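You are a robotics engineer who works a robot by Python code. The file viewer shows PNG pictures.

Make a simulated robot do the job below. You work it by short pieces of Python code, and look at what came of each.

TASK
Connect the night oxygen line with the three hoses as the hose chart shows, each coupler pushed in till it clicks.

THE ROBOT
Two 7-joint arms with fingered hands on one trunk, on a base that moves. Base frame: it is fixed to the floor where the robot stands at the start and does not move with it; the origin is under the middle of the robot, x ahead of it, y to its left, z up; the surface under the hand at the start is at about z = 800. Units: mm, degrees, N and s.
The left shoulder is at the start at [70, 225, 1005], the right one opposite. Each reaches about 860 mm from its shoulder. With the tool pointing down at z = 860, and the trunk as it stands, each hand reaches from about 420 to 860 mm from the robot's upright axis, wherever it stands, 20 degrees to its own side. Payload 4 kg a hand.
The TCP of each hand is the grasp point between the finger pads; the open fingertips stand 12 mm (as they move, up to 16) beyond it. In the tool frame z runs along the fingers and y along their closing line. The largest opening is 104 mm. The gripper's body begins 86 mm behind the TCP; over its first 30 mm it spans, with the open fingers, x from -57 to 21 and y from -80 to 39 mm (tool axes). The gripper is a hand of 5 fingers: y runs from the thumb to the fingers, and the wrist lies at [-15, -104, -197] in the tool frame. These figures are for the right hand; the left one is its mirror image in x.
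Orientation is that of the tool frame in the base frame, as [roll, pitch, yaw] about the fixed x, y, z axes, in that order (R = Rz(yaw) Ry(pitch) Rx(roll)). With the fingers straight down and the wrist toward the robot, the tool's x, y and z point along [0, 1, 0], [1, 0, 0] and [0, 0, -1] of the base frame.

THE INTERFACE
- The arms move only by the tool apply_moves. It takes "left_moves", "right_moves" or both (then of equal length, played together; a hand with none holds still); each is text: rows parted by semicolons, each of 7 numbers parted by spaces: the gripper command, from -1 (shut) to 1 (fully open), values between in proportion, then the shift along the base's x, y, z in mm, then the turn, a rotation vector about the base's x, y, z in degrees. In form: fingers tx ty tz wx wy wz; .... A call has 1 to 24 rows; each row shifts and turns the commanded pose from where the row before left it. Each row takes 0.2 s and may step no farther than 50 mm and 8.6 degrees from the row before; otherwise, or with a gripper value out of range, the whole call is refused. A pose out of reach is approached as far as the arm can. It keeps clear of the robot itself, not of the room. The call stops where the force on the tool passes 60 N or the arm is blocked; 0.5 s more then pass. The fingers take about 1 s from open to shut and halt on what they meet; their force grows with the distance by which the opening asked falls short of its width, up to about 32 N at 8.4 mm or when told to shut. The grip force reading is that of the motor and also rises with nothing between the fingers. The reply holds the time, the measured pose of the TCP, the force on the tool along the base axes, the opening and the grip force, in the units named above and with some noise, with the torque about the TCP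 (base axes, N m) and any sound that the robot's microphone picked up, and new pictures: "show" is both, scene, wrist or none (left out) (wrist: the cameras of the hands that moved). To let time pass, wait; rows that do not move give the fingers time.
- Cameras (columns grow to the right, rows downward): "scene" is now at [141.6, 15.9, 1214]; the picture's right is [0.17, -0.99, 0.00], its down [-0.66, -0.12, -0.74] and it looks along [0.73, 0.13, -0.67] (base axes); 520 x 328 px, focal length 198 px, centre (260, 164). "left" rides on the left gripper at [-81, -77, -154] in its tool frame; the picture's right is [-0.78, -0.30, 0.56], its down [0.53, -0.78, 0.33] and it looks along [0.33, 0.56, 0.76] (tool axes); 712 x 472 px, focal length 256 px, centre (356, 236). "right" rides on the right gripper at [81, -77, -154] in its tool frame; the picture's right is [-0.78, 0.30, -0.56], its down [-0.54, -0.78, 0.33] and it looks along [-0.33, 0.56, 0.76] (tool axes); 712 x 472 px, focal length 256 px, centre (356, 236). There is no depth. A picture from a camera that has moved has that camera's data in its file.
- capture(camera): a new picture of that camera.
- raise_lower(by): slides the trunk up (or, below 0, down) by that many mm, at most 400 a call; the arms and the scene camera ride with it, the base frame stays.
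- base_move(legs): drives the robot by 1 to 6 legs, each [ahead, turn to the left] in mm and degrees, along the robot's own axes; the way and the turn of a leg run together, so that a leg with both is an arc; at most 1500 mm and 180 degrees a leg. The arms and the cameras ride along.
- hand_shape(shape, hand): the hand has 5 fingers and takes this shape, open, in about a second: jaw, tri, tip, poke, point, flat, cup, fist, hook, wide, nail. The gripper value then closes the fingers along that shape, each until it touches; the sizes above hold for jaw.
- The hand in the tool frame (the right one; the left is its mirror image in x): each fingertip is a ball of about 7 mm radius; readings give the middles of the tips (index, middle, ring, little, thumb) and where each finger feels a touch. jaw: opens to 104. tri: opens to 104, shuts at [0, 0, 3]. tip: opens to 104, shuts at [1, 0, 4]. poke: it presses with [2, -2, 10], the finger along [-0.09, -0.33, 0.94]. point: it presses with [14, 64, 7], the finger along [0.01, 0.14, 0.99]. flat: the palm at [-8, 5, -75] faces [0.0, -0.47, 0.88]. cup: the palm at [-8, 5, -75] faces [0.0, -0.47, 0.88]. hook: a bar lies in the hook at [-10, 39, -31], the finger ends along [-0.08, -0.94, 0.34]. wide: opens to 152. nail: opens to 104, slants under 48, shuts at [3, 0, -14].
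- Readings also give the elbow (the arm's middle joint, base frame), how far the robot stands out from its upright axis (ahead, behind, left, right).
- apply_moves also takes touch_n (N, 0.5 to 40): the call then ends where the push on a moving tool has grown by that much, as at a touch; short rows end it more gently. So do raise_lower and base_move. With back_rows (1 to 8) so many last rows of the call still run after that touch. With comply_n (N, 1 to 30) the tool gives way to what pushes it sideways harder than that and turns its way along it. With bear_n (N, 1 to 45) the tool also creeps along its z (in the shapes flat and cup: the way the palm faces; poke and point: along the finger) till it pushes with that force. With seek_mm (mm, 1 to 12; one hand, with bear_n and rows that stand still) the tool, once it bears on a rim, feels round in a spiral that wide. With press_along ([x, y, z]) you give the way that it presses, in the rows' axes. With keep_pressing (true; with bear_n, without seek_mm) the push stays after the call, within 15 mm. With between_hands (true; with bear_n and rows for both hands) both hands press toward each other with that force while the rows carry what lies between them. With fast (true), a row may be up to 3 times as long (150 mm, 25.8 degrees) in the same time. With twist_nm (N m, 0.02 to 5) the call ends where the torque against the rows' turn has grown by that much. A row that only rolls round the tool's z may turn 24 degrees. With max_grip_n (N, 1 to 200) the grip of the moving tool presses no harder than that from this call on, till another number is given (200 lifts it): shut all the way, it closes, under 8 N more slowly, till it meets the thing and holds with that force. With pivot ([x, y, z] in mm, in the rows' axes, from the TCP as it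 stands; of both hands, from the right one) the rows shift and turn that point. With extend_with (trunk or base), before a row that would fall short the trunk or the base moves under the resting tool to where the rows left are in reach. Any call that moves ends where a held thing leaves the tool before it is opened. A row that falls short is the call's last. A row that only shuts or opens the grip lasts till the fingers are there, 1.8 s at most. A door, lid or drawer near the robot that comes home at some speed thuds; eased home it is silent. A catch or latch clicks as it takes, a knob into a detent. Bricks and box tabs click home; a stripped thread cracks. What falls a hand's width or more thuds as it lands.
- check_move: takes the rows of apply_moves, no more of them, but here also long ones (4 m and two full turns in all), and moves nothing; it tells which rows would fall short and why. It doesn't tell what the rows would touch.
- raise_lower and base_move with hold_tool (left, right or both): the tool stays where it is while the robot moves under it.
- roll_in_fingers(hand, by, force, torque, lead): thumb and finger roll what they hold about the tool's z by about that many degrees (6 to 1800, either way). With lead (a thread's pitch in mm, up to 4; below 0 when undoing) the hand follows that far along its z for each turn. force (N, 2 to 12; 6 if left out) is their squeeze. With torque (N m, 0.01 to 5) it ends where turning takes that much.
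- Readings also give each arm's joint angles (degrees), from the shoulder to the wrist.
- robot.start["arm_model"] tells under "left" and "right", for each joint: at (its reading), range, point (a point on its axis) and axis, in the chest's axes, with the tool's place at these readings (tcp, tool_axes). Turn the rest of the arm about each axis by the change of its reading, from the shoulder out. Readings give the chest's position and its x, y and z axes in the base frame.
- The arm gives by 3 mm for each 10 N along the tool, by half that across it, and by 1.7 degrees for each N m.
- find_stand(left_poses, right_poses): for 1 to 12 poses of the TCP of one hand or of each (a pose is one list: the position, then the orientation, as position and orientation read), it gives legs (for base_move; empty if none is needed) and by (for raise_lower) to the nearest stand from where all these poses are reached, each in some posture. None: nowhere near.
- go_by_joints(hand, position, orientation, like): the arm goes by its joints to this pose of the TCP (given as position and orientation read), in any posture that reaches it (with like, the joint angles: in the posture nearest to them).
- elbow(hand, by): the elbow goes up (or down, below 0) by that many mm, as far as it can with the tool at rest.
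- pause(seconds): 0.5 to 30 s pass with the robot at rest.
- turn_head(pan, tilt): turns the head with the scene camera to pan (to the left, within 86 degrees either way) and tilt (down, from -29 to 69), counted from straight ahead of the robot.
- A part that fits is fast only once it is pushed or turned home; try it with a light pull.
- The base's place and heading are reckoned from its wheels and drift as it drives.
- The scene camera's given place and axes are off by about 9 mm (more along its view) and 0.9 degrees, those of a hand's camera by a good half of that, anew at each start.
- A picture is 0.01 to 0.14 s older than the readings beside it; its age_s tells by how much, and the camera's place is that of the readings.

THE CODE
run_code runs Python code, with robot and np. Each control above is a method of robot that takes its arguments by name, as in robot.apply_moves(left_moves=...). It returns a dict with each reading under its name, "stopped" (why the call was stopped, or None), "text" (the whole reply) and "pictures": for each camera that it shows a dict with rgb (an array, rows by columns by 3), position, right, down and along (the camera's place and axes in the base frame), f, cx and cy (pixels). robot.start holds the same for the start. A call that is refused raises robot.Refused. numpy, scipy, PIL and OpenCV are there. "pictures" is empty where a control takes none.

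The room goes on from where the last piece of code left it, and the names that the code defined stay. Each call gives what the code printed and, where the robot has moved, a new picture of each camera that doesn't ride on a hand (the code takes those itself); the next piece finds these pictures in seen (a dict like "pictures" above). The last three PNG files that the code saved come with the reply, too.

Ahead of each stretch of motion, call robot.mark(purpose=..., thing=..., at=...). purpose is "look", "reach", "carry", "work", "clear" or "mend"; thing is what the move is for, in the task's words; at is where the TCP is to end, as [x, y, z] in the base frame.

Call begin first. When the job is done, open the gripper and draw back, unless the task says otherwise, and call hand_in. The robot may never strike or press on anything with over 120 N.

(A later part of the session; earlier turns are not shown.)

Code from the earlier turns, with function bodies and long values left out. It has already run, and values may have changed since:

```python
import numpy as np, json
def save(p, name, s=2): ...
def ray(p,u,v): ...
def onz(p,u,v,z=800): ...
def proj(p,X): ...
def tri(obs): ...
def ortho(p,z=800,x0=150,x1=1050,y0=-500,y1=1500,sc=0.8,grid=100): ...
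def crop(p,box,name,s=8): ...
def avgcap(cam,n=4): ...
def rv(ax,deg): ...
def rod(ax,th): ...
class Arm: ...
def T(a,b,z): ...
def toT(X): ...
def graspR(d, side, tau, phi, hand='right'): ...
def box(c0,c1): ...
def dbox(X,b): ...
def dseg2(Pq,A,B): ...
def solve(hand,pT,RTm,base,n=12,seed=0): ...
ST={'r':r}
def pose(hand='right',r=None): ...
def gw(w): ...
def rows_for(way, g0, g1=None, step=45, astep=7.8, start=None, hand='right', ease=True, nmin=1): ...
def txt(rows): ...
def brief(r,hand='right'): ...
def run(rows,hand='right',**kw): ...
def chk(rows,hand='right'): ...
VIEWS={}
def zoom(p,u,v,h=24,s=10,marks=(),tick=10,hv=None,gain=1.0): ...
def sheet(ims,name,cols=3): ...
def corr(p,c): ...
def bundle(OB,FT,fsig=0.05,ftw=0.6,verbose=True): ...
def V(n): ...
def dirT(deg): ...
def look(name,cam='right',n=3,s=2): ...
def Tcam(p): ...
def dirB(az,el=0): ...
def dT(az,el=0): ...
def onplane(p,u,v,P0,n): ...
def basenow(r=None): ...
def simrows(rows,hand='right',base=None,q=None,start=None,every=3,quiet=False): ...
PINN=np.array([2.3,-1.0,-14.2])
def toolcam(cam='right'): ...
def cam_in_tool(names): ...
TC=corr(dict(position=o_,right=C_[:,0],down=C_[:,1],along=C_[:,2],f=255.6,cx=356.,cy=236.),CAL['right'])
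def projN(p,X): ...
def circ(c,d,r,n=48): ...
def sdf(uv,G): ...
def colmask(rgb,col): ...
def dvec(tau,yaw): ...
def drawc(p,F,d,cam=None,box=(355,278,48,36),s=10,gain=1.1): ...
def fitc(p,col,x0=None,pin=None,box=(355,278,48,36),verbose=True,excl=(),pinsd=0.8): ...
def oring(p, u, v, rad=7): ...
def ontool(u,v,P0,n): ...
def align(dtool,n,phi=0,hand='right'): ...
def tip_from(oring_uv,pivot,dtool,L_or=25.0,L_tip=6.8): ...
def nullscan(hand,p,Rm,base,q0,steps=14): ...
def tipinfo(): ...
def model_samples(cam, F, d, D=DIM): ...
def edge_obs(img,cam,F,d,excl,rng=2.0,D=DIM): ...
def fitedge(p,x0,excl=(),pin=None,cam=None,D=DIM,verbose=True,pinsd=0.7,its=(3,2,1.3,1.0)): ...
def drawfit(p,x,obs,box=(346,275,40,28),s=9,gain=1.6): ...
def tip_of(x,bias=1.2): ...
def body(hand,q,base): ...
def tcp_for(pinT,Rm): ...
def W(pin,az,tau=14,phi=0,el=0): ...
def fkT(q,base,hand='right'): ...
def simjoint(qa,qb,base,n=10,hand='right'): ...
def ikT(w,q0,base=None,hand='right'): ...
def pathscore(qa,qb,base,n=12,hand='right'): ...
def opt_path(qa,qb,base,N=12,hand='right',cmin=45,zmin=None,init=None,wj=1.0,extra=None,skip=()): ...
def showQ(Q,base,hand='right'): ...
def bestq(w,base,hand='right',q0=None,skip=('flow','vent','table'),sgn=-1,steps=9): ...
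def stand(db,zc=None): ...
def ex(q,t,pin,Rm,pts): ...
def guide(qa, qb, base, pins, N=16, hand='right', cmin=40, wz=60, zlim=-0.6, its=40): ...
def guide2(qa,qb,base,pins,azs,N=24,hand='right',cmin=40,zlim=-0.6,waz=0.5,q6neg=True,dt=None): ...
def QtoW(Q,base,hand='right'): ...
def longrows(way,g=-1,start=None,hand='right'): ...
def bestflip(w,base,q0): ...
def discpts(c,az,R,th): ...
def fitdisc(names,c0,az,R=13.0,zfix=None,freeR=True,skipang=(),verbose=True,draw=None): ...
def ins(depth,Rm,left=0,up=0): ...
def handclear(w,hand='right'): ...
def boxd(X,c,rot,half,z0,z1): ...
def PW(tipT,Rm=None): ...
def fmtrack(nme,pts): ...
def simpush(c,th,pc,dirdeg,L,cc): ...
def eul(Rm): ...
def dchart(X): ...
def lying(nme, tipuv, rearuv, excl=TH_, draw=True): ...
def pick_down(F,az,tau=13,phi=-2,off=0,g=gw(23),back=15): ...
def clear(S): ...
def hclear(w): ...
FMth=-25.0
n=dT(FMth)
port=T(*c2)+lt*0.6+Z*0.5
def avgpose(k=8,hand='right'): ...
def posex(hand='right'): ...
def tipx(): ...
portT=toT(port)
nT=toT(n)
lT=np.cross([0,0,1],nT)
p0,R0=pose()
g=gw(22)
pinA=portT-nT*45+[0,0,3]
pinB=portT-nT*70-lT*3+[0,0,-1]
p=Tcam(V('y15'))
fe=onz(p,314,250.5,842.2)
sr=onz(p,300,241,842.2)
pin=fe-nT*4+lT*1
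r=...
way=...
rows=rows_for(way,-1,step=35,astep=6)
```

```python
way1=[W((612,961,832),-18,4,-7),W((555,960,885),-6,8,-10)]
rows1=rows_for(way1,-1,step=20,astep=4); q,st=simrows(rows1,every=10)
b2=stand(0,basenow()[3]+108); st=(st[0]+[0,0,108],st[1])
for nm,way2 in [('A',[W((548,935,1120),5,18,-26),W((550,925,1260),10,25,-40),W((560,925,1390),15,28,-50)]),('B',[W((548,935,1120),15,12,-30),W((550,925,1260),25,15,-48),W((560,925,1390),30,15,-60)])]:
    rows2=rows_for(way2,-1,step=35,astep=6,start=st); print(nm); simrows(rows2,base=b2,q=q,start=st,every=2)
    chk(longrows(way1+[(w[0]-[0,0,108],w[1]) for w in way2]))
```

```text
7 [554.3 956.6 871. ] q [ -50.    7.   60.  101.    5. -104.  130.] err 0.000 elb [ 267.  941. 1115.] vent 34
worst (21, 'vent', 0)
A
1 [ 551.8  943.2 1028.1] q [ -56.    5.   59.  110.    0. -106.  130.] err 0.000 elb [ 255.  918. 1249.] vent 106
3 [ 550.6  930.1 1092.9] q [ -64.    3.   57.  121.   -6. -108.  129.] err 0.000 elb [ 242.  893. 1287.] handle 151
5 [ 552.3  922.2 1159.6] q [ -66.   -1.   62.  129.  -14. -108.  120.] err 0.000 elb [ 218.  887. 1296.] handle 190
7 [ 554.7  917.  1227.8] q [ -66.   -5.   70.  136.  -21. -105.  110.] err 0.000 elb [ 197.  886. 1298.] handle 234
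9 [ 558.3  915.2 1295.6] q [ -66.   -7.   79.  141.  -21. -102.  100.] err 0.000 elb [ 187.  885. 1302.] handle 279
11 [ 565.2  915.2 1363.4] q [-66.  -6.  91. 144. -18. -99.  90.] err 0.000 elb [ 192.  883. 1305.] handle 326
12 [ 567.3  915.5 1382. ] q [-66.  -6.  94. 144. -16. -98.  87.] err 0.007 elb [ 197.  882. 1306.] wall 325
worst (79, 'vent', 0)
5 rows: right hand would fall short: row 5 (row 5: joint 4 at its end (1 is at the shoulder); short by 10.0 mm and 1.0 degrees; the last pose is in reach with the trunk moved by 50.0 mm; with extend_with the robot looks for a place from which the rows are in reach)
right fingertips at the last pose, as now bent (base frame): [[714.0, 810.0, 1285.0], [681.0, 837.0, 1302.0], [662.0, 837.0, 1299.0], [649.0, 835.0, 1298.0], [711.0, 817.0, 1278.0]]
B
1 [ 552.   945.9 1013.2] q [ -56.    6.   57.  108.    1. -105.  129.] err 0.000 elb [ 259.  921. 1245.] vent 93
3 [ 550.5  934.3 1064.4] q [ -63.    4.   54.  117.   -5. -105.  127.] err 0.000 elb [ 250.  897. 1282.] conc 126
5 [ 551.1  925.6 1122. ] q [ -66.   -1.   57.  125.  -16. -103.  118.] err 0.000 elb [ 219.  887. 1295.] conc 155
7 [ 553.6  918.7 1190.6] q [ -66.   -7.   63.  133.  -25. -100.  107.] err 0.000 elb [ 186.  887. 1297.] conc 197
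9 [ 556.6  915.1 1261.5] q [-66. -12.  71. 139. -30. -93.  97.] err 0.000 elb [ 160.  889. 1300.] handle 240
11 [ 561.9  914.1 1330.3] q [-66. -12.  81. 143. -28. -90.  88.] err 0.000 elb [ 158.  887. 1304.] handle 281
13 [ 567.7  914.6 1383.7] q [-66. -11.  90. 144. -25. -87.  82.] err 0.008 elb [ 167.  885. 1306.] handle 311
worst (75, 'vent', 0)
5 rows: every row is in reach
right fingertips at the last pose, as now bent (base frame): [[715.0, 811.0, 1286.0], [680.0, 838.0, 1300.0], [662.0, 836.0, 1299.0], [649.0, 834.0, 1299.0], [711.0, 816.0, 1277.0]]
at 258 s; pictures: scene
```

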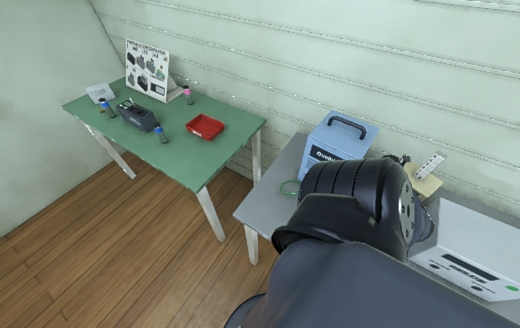

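```python
robot.mark(purpose='mend',thing='draw the yellow hose back onto the table',at=[float(v) for v in W((600,935,1380),10,8,-55)[0]])
r=run(rows1,touch_n=5); print(r['right_fingertips'],r.get('right_touch'))
look('y17'); zoom(VIEWS['y17'],360,275,h=90,s=6,hv=70,gain=1.8).save('z.png')
```

```text
t 263.8 stop None | T [554.  955.5 870.5] ori [170.0, -7.7, -14.9] F [1.0, -0.5, 0.4] w 0.0 gf 9.8 q [-50.7, 7.8, 59.5, 100.8, 6.0, -104.3, 131.0] elb [ 271.3  939.4 1116.3]
   >> right joints allow a turn about the tool's z of: [50.0, -100.0]
[[4.1, 3.8, -13.0], [-8.4, -2.1, -57.8], [-25.9, -3.9, -66.3], [-37.2, -6.5, -71.2], [1.9, -6.0, -15.1]] None
at 266 s; pictures: scene, y17.png, z.png
```

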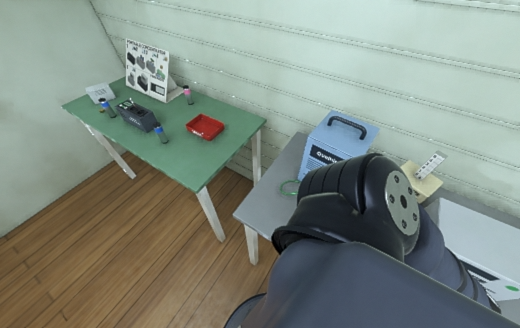

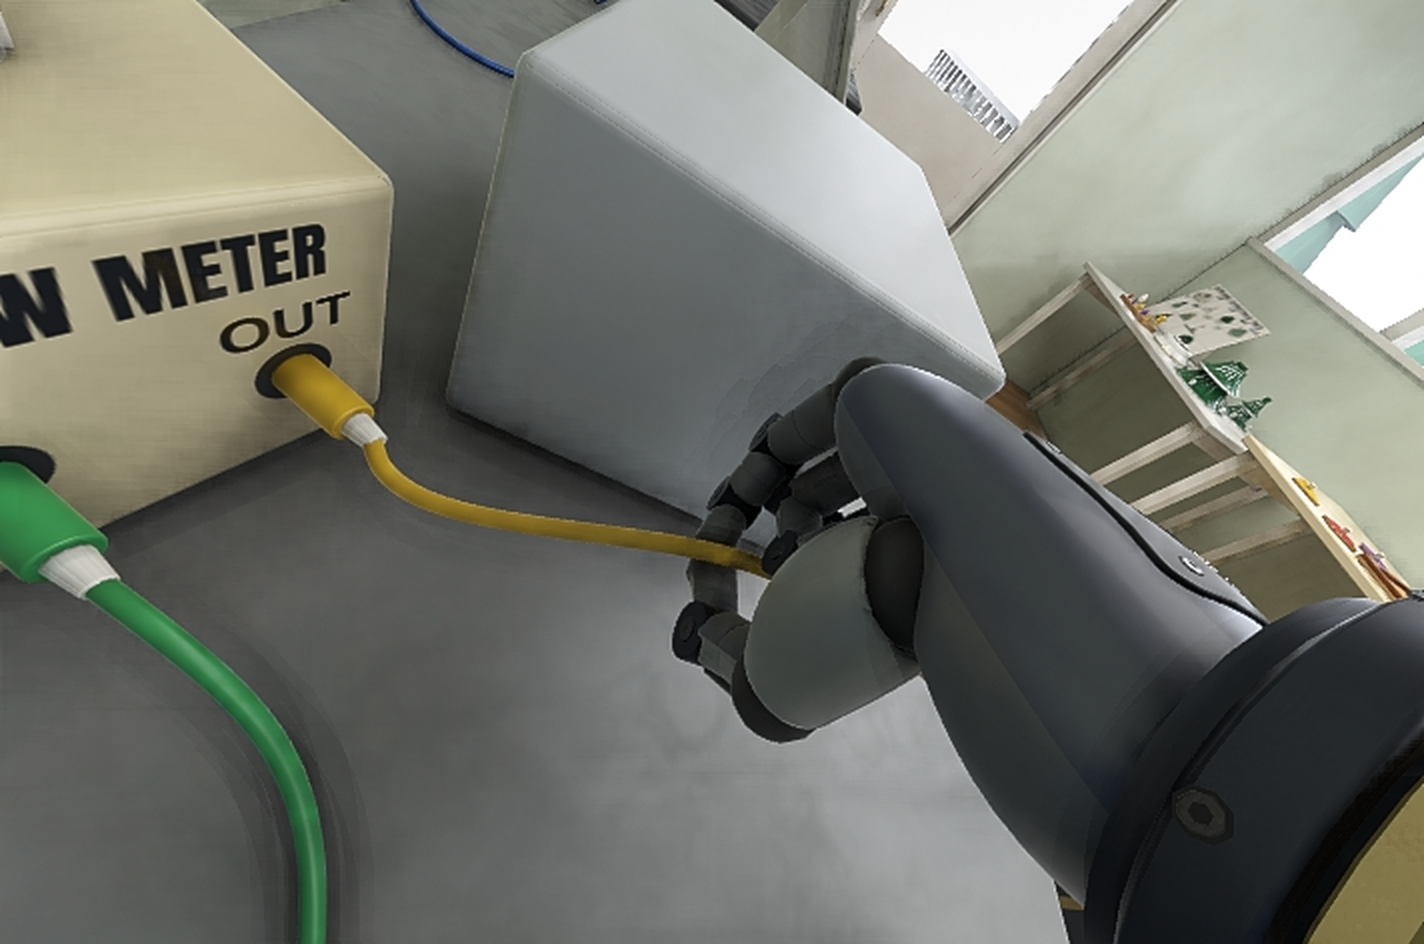

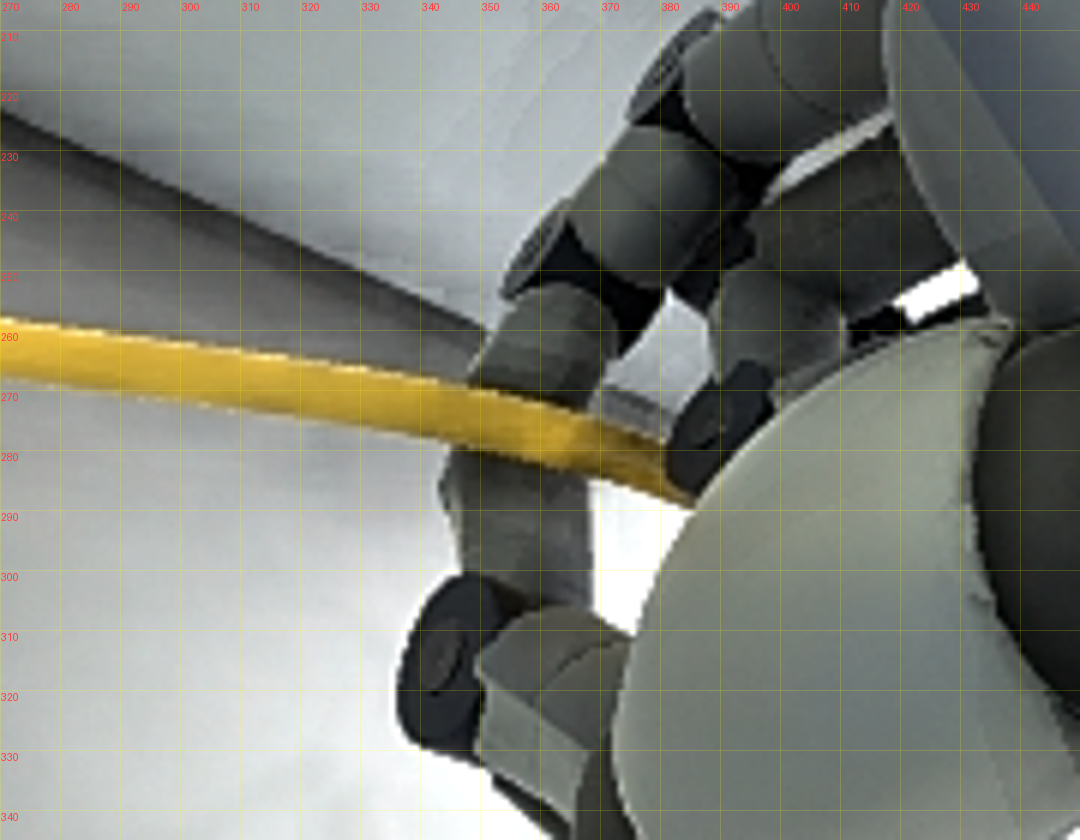

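```python
r=robot.raise_lower(by=108,touch_n=5); ST['r']=r; brief(r); print(r.get('right_touch'))
if not r['stopped']:
    way2=[W((550,948,1090),0,10,-22),W((555,940,1200),6,10,-34)]
    rows2=rows_for(way2,-1,step=25,astep=4); simrows(rows2,every=4); chk(rows2)
    r=run(rows2,touch_n=5); print(r['right_fingertips'],r.get('right_touch'))
look('y18',n=1); look('s12','scene',n=1)
```

```text
t 275.2 stop None | T [555.2 956.2 977.3] ori [170.0, -7.6, -14.9] F [1.0, 0.0, -2.5] w 0.0 gf 10.0 q [-50.8, 7.9, 59.5, 100.9, 6.2, -104.5, 131.1] elb [ 269.2  940.4 1223.1]
None
3 [ 550.1  943.8 1059.4] q [ -59.    8.   59.  114.    2. -114.  129.] err 0.000 elb [ 272.  911. 1262.] handle 120
7 [ 553.1  934.  1152.5] q [ -44.    1.   76.  124.  -28. -115.   92.] err 0.000 elb [ 232.  960. 1196.] handle 160
9 [ 556.1  931.2 1188.6] q [ -44.    1.   79.  127.  -32. -115.   85.] err 0.000 elb [ 236.  960. 1196.] handle 179
worst (75, 'vent', 0)
10 rows: every row is in reach
right fingertips at the last pose, as now bent (base frame): [[710.0, 826.0, 1203.0], [692.0, 856.0, 1235.0], [674.0, 861.0, 1237.0], [662.0, 865.0, 1239.0], [709.0, 834.0, 1198.0]]
t 287.2 stop None | T [ 555.5  933.2 1188.6] ori [145.3, -8.5, 2.0] F [1.4, 0.6, -2.7] w 0.0 gf 9.7 q [29.2, 12.9, 117.8, 127.1, -65.8, -51.4, 36.2] elb [ 297.1 1332.2 1156.4]
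   >> right joints allow a turn about the tool's z of: [190.0, -200.0]
[[3.7, 2.3, -12.8], [-8.2, -1.7, -59.4], [-25.9, -3.9, -66.3], [-37.2, -6.5, -71.2], [2.1, -5.2, -13.3]] None
at 289 s; pictures: scene, y18.png, s12.png
```

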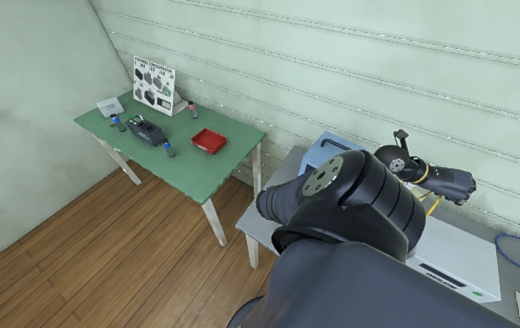

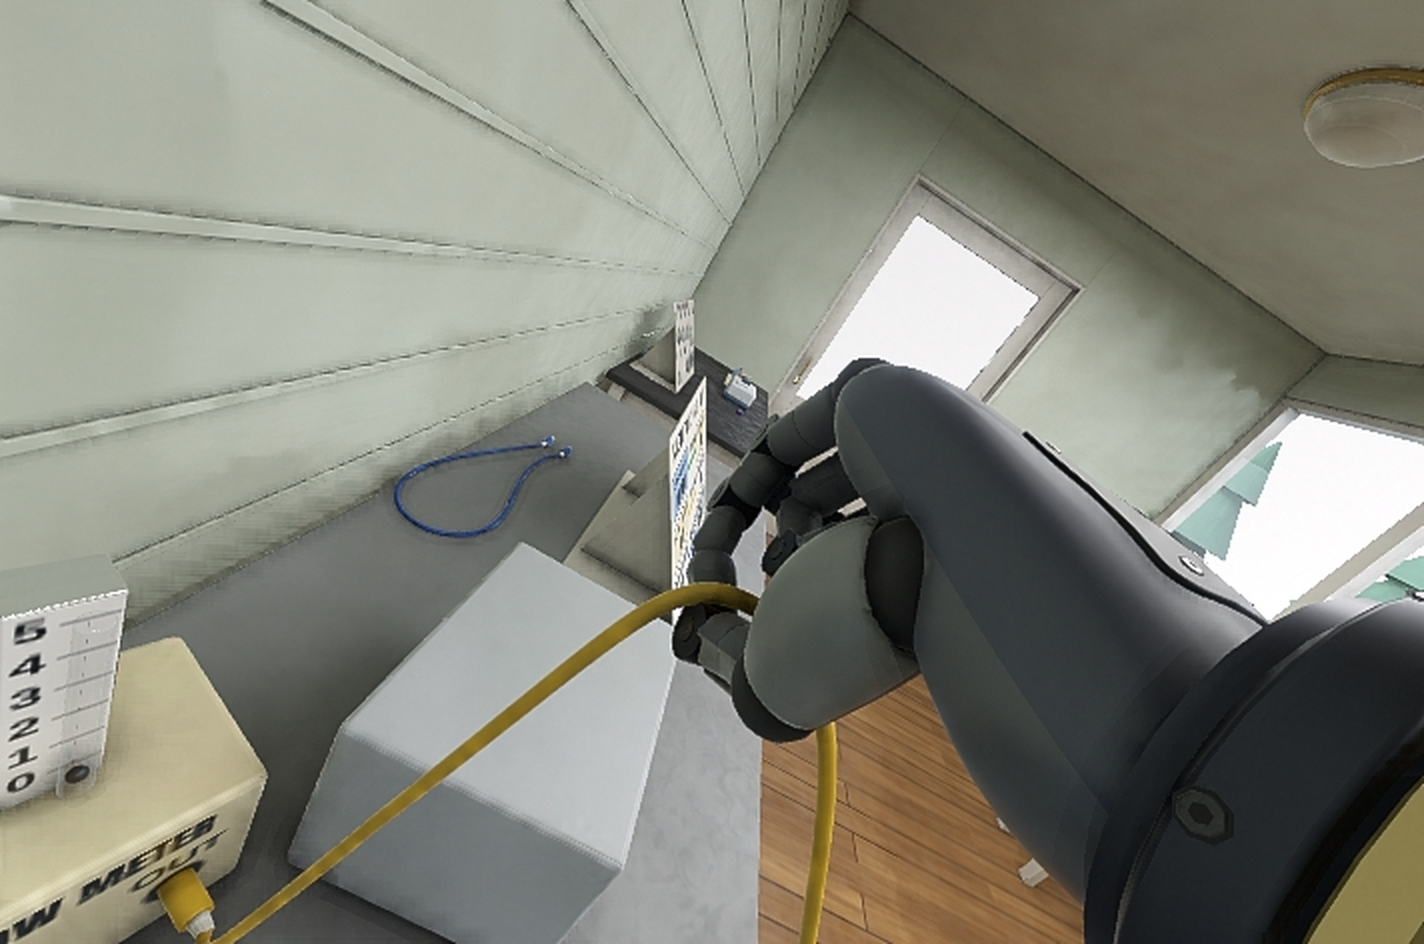

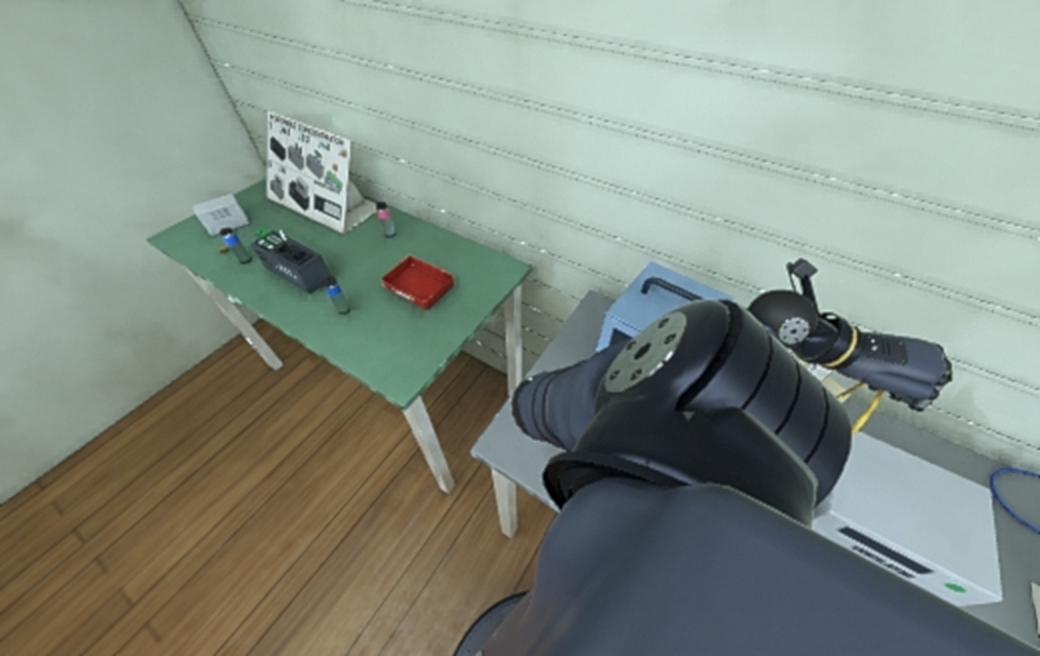

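```python
way3=[W((565,940,1290),6,8,-26),W((578,942,1375),6,6,-17)]
rows3=rows_for(way3,-1,step=25,astep=4); simrows(rows3,every=3); chk(rows3)
def camat(w):
    return dict(position=w[0]+w[1]@TC['position'],right=w[1]@TC['right'],down=w[1]@TC['down'],along=w[1]@TC['along'],f=TC['f'],cx=TC['cx'],cy=TC['cy'])
for pt in [(283,950,800),(380,950,800),(283,1020,800),(283,880,800)]: print(pt,np.round(proj(camat(way3[-1]),T(*pt))))
```

```text
2 [ 562.2  932.4 1250.9] q [ 30.  26. 111. 130. -65. -65.  21.] err 0.000 elb [ 368. 1322. 1184.] cap 189
5 [ 571.9  934.5 1324. ] q [ 31.  43. 102. 127. -72. -80.   8.] err 0.000 elb [ 447. 1298. 1242.] conc 169
7 [ 577.7  936.8 1361.6] q [ 32.  52.  98. 123. -76. -87.   5.] err 0.000 elb [ 480. 1281. 1278.] conc 184
worst (169, 'conc', 4)
8 rows: every row is in reach
right fingertips at the last pose, as now bent (base frame): [[734.0, 822.0, 1376.0], [718.0, 841.0, 1417.0], [700.0, 846.0, 1422.0], [689.0, 849.0, 1425.0], [732.0, 831.0, 1374.0]]
(283, 950, 800) [321. 486.]
(380, 950, 800) [283. 468.]
(283, 1020, 800) [309. 534.]
(283, 880, 800) [331. 446.]
at 292 s; pictures: scene
```

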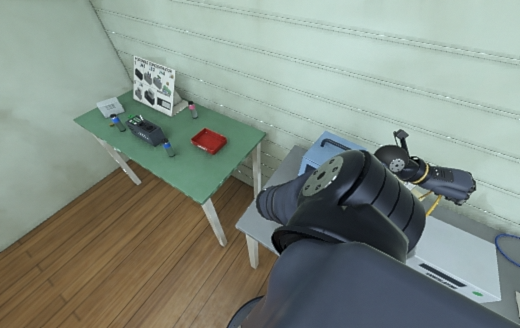

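```python
for az,tau,phi in [(6,6,-3),(-10,6,-6),(-20,6,-10),(-10,0,-8),(20,6,0),(-15,-8,-10)]:
    w=W((578,945,1372),az,tau,phi); way3=[W((565,942,1290),(az+6)/2,(tau+10)/2,(phi-34)/2),w]
    rows3=rows_for(way3,-1,step=25,astep=4); q,_=simrows(rows3,quiet=True)
    print(az,tau,phi,np.round(q),[np.round(proj(camat(w),T(*pt))) for pt in [(283,950,800),(380,950,800),(283,1020,800)]],robot.check_move(right_moves=txt(rows3))['text'][:60])
```

```text
worst (169, 'conc', 4)
6 6 -3 [ 33.  61. 100. 118. -76. -98.   1.] [array([337., 409.]), array([305., 392.]), array([325., 442.])] every row is in reach
right fingertips at the last pose, as 
worst (176, 'conc', 4)
-10 6 -6 [ 38.  59.  95. 113. -89. -94.  19.] [array([342., 387.]), array([309., 381.]), array([339., 418.])] every row is in reach
right fingertips at the last pose, as 
worst (178, 'conc', 5)
-20 6 -10 [ 40.  58.  94. 109. -98. -93.  31.] [array([338., 381.]), array([305., 383.]), array([340., 412.])] every row is in reach
right fingertips at the last pose, as 
worst (176, 'conc', 4)
-10 0 -8 [ 38.  59.  95. 109. -94. -94.  18.] [array([316., 386.]), array([282., 381.]), array([311., 418.])] every row is in reach
right fingertips at the last pose, as 
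worst (162, 'conc', 5)
20 6 0 [  27.   64.  107.  120.  -67. -105.  -13.] [array([325., 426.]), array([298., 398.]), array([306., 456.])] every row is in reach
right fingertips at the last pose, as 
worst (166, 'wall', 11)
-15 -8 -10 [  38.   61.   95.  101. -103.  -97.   23.] [array([283., 372.]), array([248., 370.]), array([279., 403.])] every row is in reach
right fingertips at the last pose, as
at 297 s; pictures: scene
```

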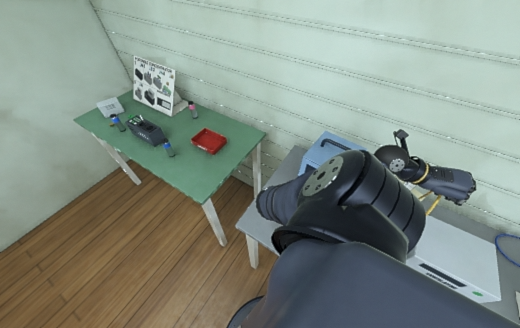

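```python
w=W((578,945,1372),-10,2,-8); way3=[W((565,942,1290),-2,6,-22),w]
rows3=rows_for(way3,-1,step=25,astep=4)
r=run(rows3,touch_n=5); print(r['right_fingertips'],r.get('right_touch'))
look('y19',n=1)
```

```text
t 300.0 stop stopped in row 2 (right hand): the force on the tool changed by as much as was asked; the commanded pose now lies on the row's line, as far along as the tool got | T [ 554.6  930.5 1199.3] ori [146.7, -8.2, 0.4] F [0.4, -1.1, -5.2] w 0.0 gf 10.1 q [29.9, 16.1, 116.6, 127.3, -67.0, -54.2, 33.6] elb [ 317.1 1333.4 1165.5]
   >> right joints allow a turn about the tool's z of: [190.0, -200.0] | stopped in row 2 (right hand): the force on the tool changed by as much as was asked; the commanded pose now lies on the row's line, as far along as the tool got
[[4.0, 2.6, -13.8], [-8.2, -1.7, -59.4], [-25.9, -3.9, -66.3], [-37.2, -6.5, -71.2], [1.8, -6.0, -15.0]] None
at 301 s; pictures: scene, y19.png
```

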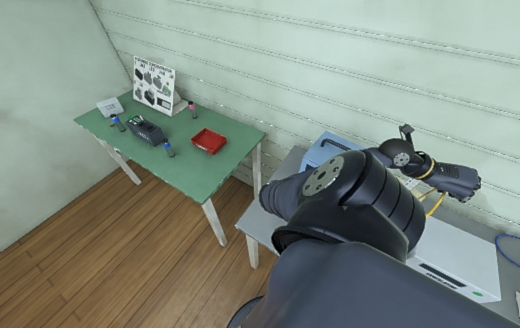

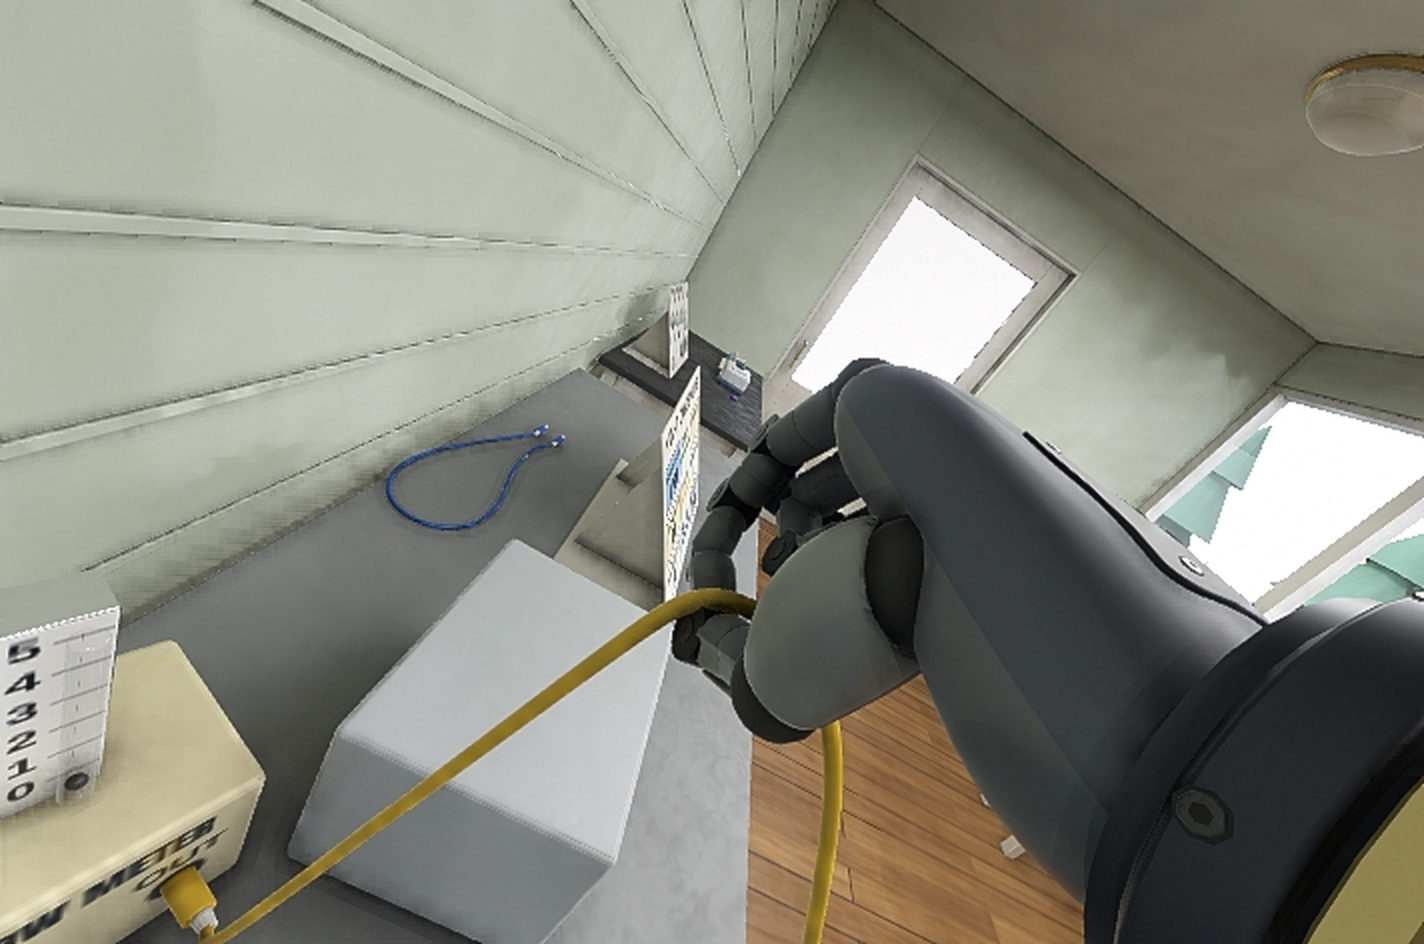

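```python
p0,R0=pose(); print(toT(p0+R0@PINN))
way=[W((530,930,1196),0,6,-22),W((490,915,1190),2,4,-10),W((440,870,1215),8,4,-8)]
for w in way: print(np.linalg.norm(toT(w[0]+w[1]@PINN)-[665,940,842]))
rows=rows_for(way,-1,step=20,astep=4); simrows(rows,every=3); chk(rows)
r=run(rows,touch_n=4); print(r['right_fingertips'],r.get('right_touch'))
look('y20',n=1)
```

```text
[ 553.7  939.2 1210.8]
379.0
390.32550518765737
441.1961015240275
2 [ 536.8  925.8 1186. ] q [ 31.  22. 119. 127. -67. -61.  29.] err 0.000 elb [ 345. 1334. 1178.] cap 193
5 [ 501.9  916.  1177. ] q [ 31.  29. 125. 131. -58. -71.  14.] err 0.000 elb [ 380. 1320. 1191.] conc 184
8 [ 460.6  891.  1185.2] q [ 25.  35. 136. 136. -46. -80.  -3.] err 0.000 elb [ 407. 1282. 1194.] conc 162
10 [ 439.1  866.9 1201. ] q [ 17.  40. 145. 137. -41. -85. -14.] err 0.000 elb [ 428. 1243. 1200.] conc 147
worst (147, 'conc', 10)
11 rows: every row is in reach
right fingertips at the last pose, as now bent (base frame): [[587.0, 778.0, 1217.0], [573.0, 789.0, 1260.0], [554.0, 792.0, 1266.0], [543.0, 795.0, 1270.0], [585.0, 787.0, 1217.0]]
t 306.7 stop stopped in row 7 (right hand): the force on the tool changed by as much as was asked; the commanded pose now lies on the row's line, as far along as the tool got | T [ 502.9  917.2 1177.5] ori [166.8, -4.2, -7.4] F [0.4, -0.6, -4.7] w 0.0 gf 9.9 q [31.6, 29.5, 125.3, 130.8, -58.2, -71.2, 13.1] elb [ 386.9 1322.  1196. ]
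   >> right joints allow a turn about the tool's z of: [190.0, -200.0] | stopped in row 7 (right hand): the force on the tool changed by as much as was asked; the commanded pose now lies on the row's line, as far along as the tool got
[[4.0, 2.6, -13.8], [-8.2, -1.7, -59.4], [-25.9, -3.9, -66.3], [-37.2, -6.5, -71.2], [1.8, -6.0, -15.0]] None
at 308 s; pictures: scene, y20.png
```

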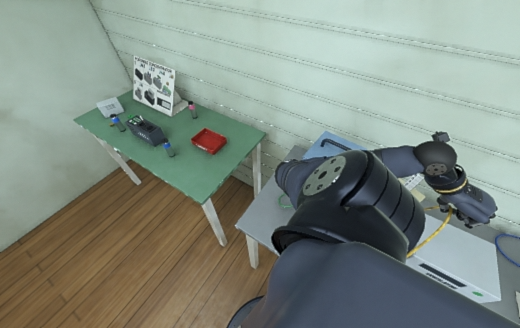

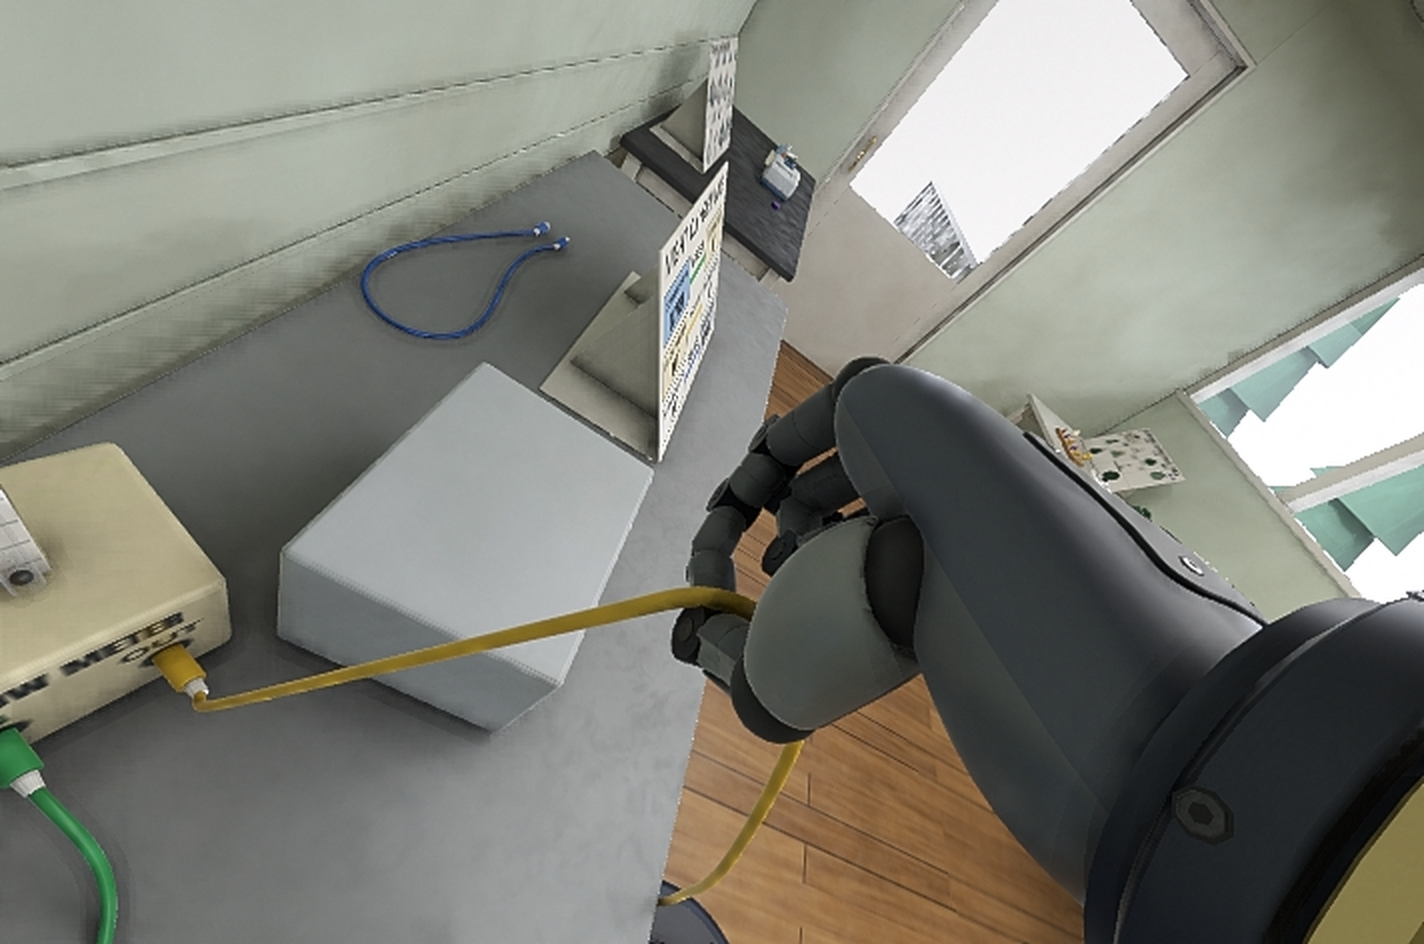

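```python
way=[W((440,868,1210),6,4,-6),W((400,820,1240),10,4,-6)]
rows=rows_for(way,-1,step=20,astep=4); simrows(rows,every=3); chk(rows)
r=run(rows,touch_n=5); print(r['right_fingertips'],r.get('right_touch'))
look('y21',n=1)
```

```text
2 [ 464.1  888.3 1186.1] q [ 25.  36. 136. 135. -48. -78.  -2.] err 0.000 elb [ 411. 1283. 1198.] conc 161
5 [ 425.7  851.5 1203.1] q [ 30.  61. 147. 135. -45. -73. -33.] err 0.000 elb [ 501. 1245. 1300.] handle 194
8 [ 399.1  817.3 1225.9] q [ 37.  85. 147. 134. -46. -67. -58.] err 0.000 elb [ 537. 1183. 1415.] handle 274
worst (147, 'conc', 4)
9 rows: every row is in reach
right fingertips at the last pose, as now bent (base frame): [[537.0, 734.0, 1241.0], [522.0, 744.0, 1285.0], [503.0, 746.0, 1290.0], [492.0, 749.0, 1294.0], [535.0, 743.0, 1241.0]]
t 316.8 stop None | T [ 398.5  816.9 1226.7] ori [174.0, -4.3, 0.6] F [0.9, 0.6, -2.1] w 0.0 gf 9.4 q [38.9, 86.3, 145.9, 133.7, -46.1, -66.8, -59.1] elb [ 540.4 1178.8 1422. ]
   >> right joints allow a turn about the tool's z of: [210.0, -120.0]
[[4.0, 2.6, -13.8], [-8.2, -1.7, -59.4], [-25.9, -3.9, -66.3], [-37.2, -6.5, -71.2], [1.8, -6.0, -15.0]] None
at 318 s; pictures: scene, y21.png
```

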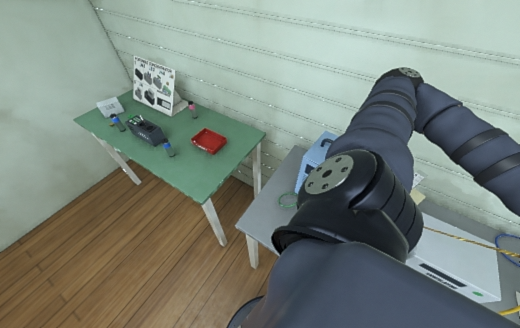

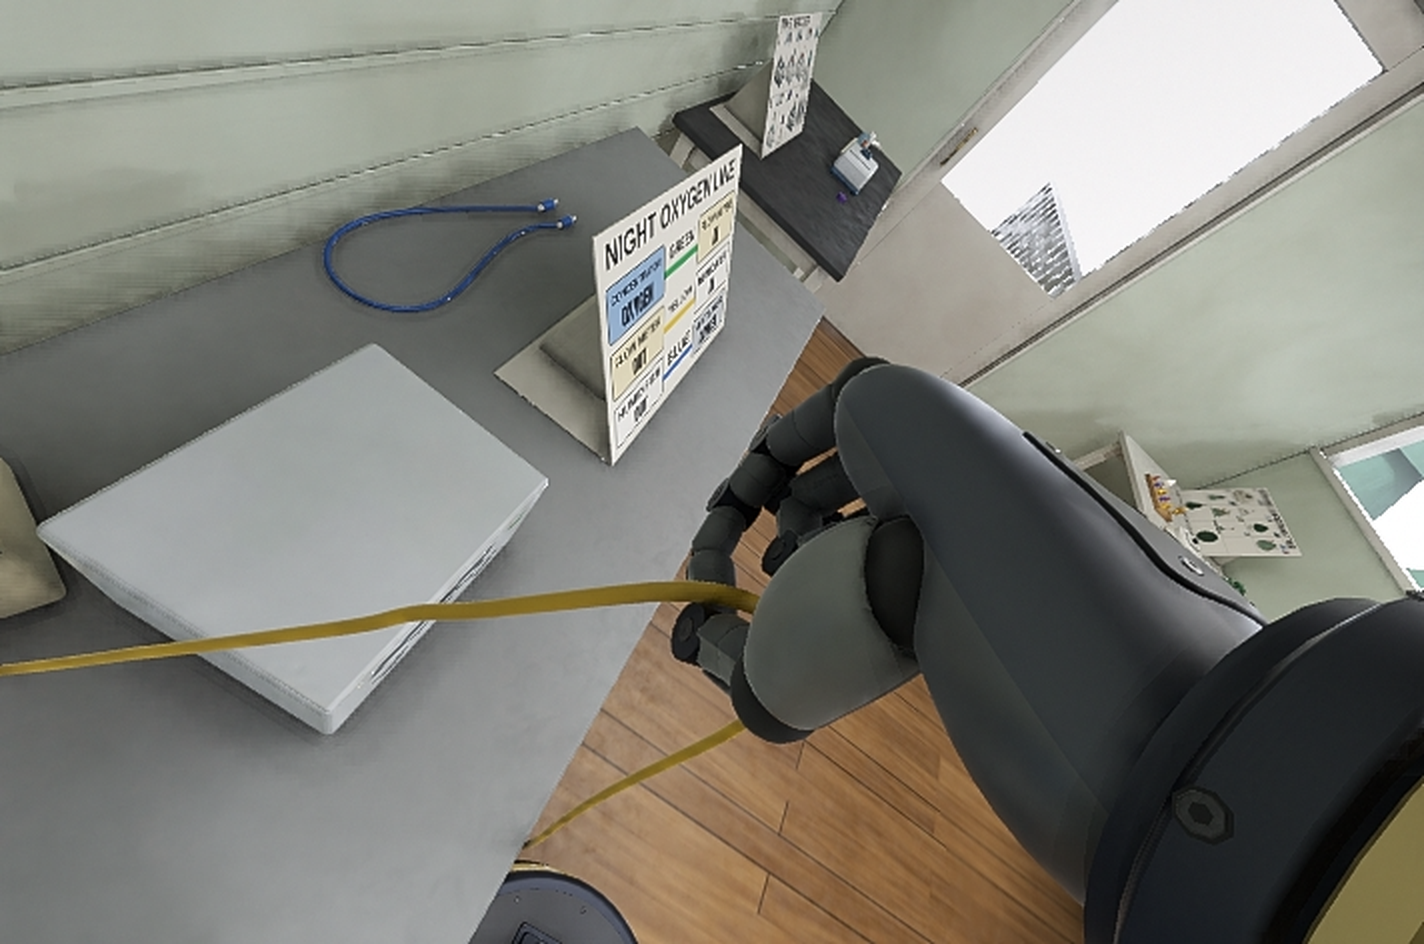

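```python
way=[W((425,815,1300),6,4,-8),W((490,860,1375),0,3,-7)]
rows=rows_for(way,-1,step=20,astep=4); simrows(rows,every=3); chk(rows)
print([np.round(proj(camat(way[-1]),T(*pt))) for pt in [(283,950,800),(380,950,800),(283,1020,800)]])
r=run(rows,touch_n=7); print(r['right_fingertips'],r.get('right_touch'))
look('y22',n=1)
```

```text
2 [ 416.9  811.1 1272.6] q [ 34.  81. 138. 132. -56. -70. -45.] err 0.000 elb [ 534. 1195. 1397.] handle 259
5 [ 445.   820.7 1317.3] q [ 31.  76. 129. 128. -67. -76. -30.] err 0.000 elb [ 530. 1207. 1376.] handle 241
8 [ 481.1  849.9 1355. ] q [ 27.  71. 119. 124. -76. -85. -16.] err 0.000 elb [ 524. 1218. 1353.] handle 224
9 [ 488.4  857.3 1360.9] q [ 27.  70. 117. 123. -78. -87. -13.] err 0.000 elb [ 523. 1220. 1349.] handle 221
worst (221, 'handle', 9)
10 rows: every row is in reach
right fingertips at the last pose, as now bent (base frame): [[633.0, 758.0, 1376.0], [621.0, 771.0, 1419.0], [603.0, 777.0, 1425.0], [592.0, 781.0, 1429.0], [632.0, 767.0, 1375.0]]
[array([279., 441.]), array([239., 429.]), array([265., 483.])]
t 327.5 stop None | T [ 486.7  857.8 1358.6] ori [173.0, -2.4, -10.0] F [1.4, -0.3, -2.1] w 0.0 gf 9.8 q [39.6, 71.5, 107.6, 122.9, -80.3, -82.0, -13.9] elb [ 525.9 1235.  1368.1]
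   >> right joints allow a turn about the tool's z of: [110.0, -120.0]
[[4.0, 2.6, -13.8], [-8.2, -1.7, -59.4], [-25.9, -3.9, -66.3], [-37.2, -6.5, -71.2], [1.8, -6.0, -15.0]] None
at 329 s; pictures: scene, y22.png
```

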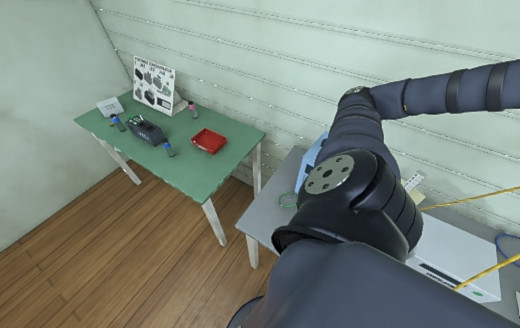

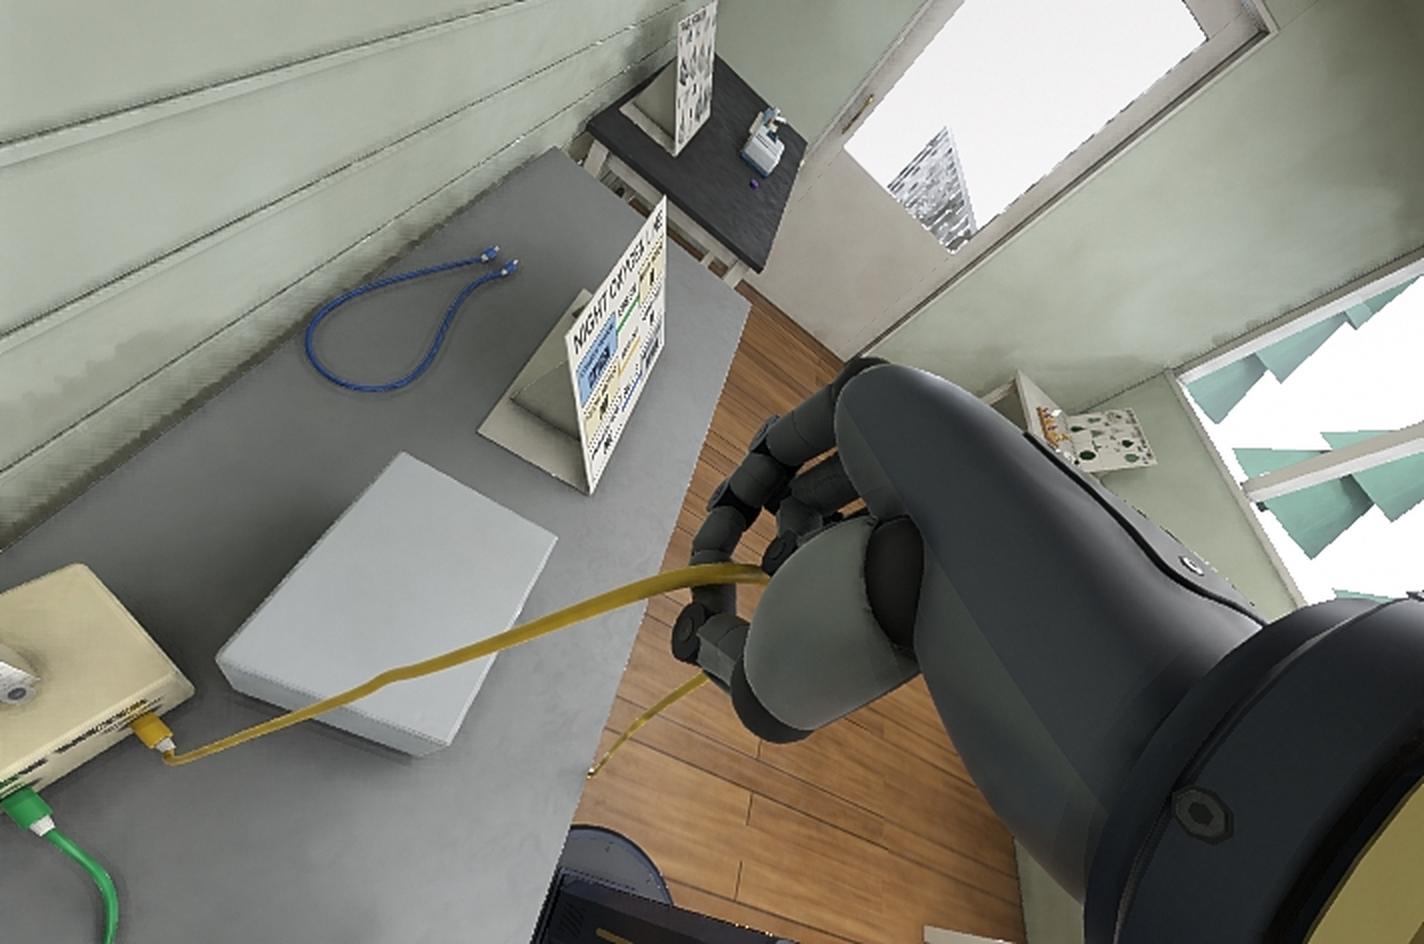

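```python
zoom(VIEWS['y22'],305,375,h=35,s=14,hv=30,tick=5,gain=1.3).save('z.png')
p=Tcam(V('y22')); print(p['position'],onz(p,591/2,774/2,800),onplane(p,591/2,774/2,np.array([278,0,0.]),np.array([1.,0,0])),onz(p,586/2,790/2,800))
print('flow TBR',onz(p,78/2,563/2,902),'TFR',onz(p,195/2,690/2,902),'vent TBL',onz(p,216/2,658/2,952),'TFL',onz(p,447/2,745/2,952))
```

```text
[ 557.5  946.8 1502.5] [282.1 845.2 800. ] [278.  843.7 789.6] [281.6 862.8 800. ]
flow TBR [795.7 850.  902. ] TFR [670.4 902.9 902. ] vent TBL [664.6 883.6 952. ] TFL [479.  885.3 952. ]
at 329 s; pictures: z.png
```

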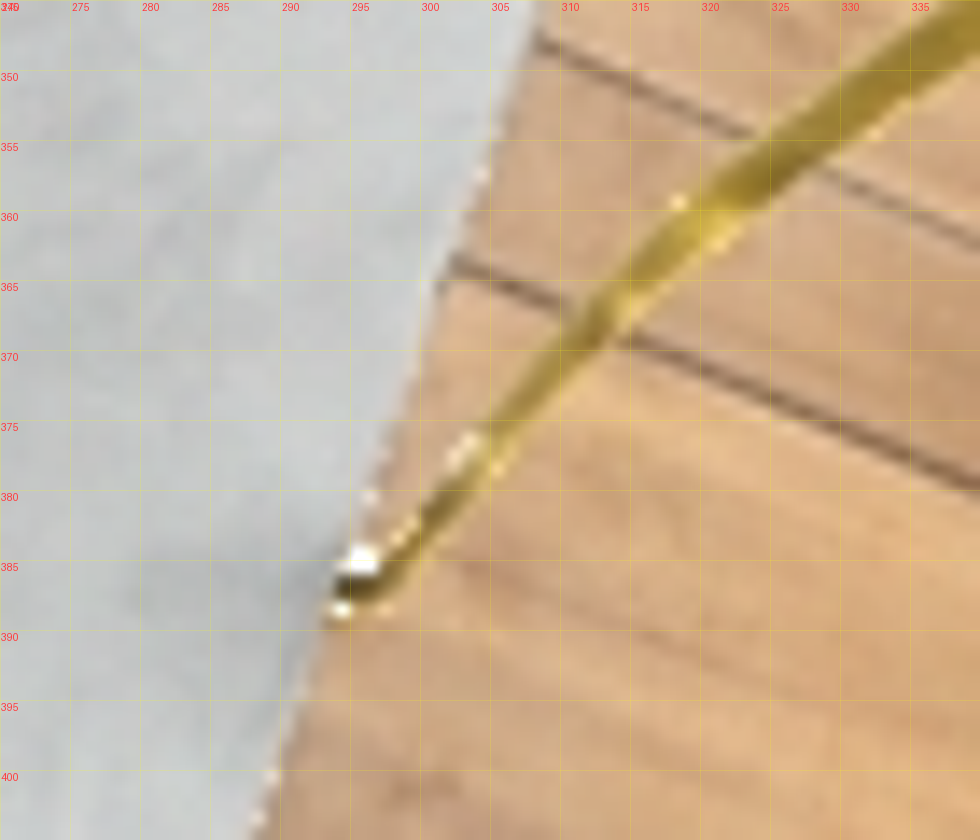

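```python
way=[W((530,915,1405),-5,2,-7),W((570,960,1425),-10,2,-7)]
rows=rows_for(way,-1,step=20,astep=4); simrows(rows,every=3); chk(rows)
r=run(rows,touch_n=7); print(r['right_fingertips'],r.get('right_touch'))
look('y23',n=1); zoom(VIEWS['y23'],305,375,h=60,s=8,hv=50,tick=10,gain=1.2).save('z.png')
```

```text
2 [ 513.2  893.9 1381. ] q [ 37.  67. 100. 120. -87. -90.  -4.] err 0.000 elb [ 519. 1247. 1350.] handle 224
5 [ 548.1  936.  1402.1] q [ 35.  65.  93. 113. -92. -99.   8.] err 0.000 elb [ 514. 1253. 1339.] handle 217
7 [ 567.7  957.6 1411. ] q [  34.   65.   89.  109.  -94. -104.   14.] err 0.000 elb [ 514. 1254. 1337.] wall 206
worst (206, 'wall', 7)
8 rows: every row is in reach
right fingertips at the last pose, as now bent (base frame): [[729.0, 842.0, 1428.0], [720.0, 856.0, 1472.0], [703.0, 865.0, 1478.0], [694.0, 871.0, 1482.0], [731.0, 851.0, 1428.0]]
t 336.9 stop None | T [ 569.9  957.9 1412.7] ori [173.1, -2.4, -19.4] F [0.2, 0.3, -3.6] w 0.0 gf 10.1 q [35.3, 64.8, 88.2, 109.2, -94.3, -103.0, 13.5] elb [ 513.6 1258.5 1342.5]
   >> right joints allow a turn about the tool's z of: [60.0, -80.0]
[[3.9, 3.0, -12.7], [-8.2, -1.7, -59.4], [-25.9, -3.9, -66.3], [-37.2, -6.5, -71.2], [1.5, -5.7, -13.3]] None
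at 338 s; pictures: scene, y23.png, z.png
```

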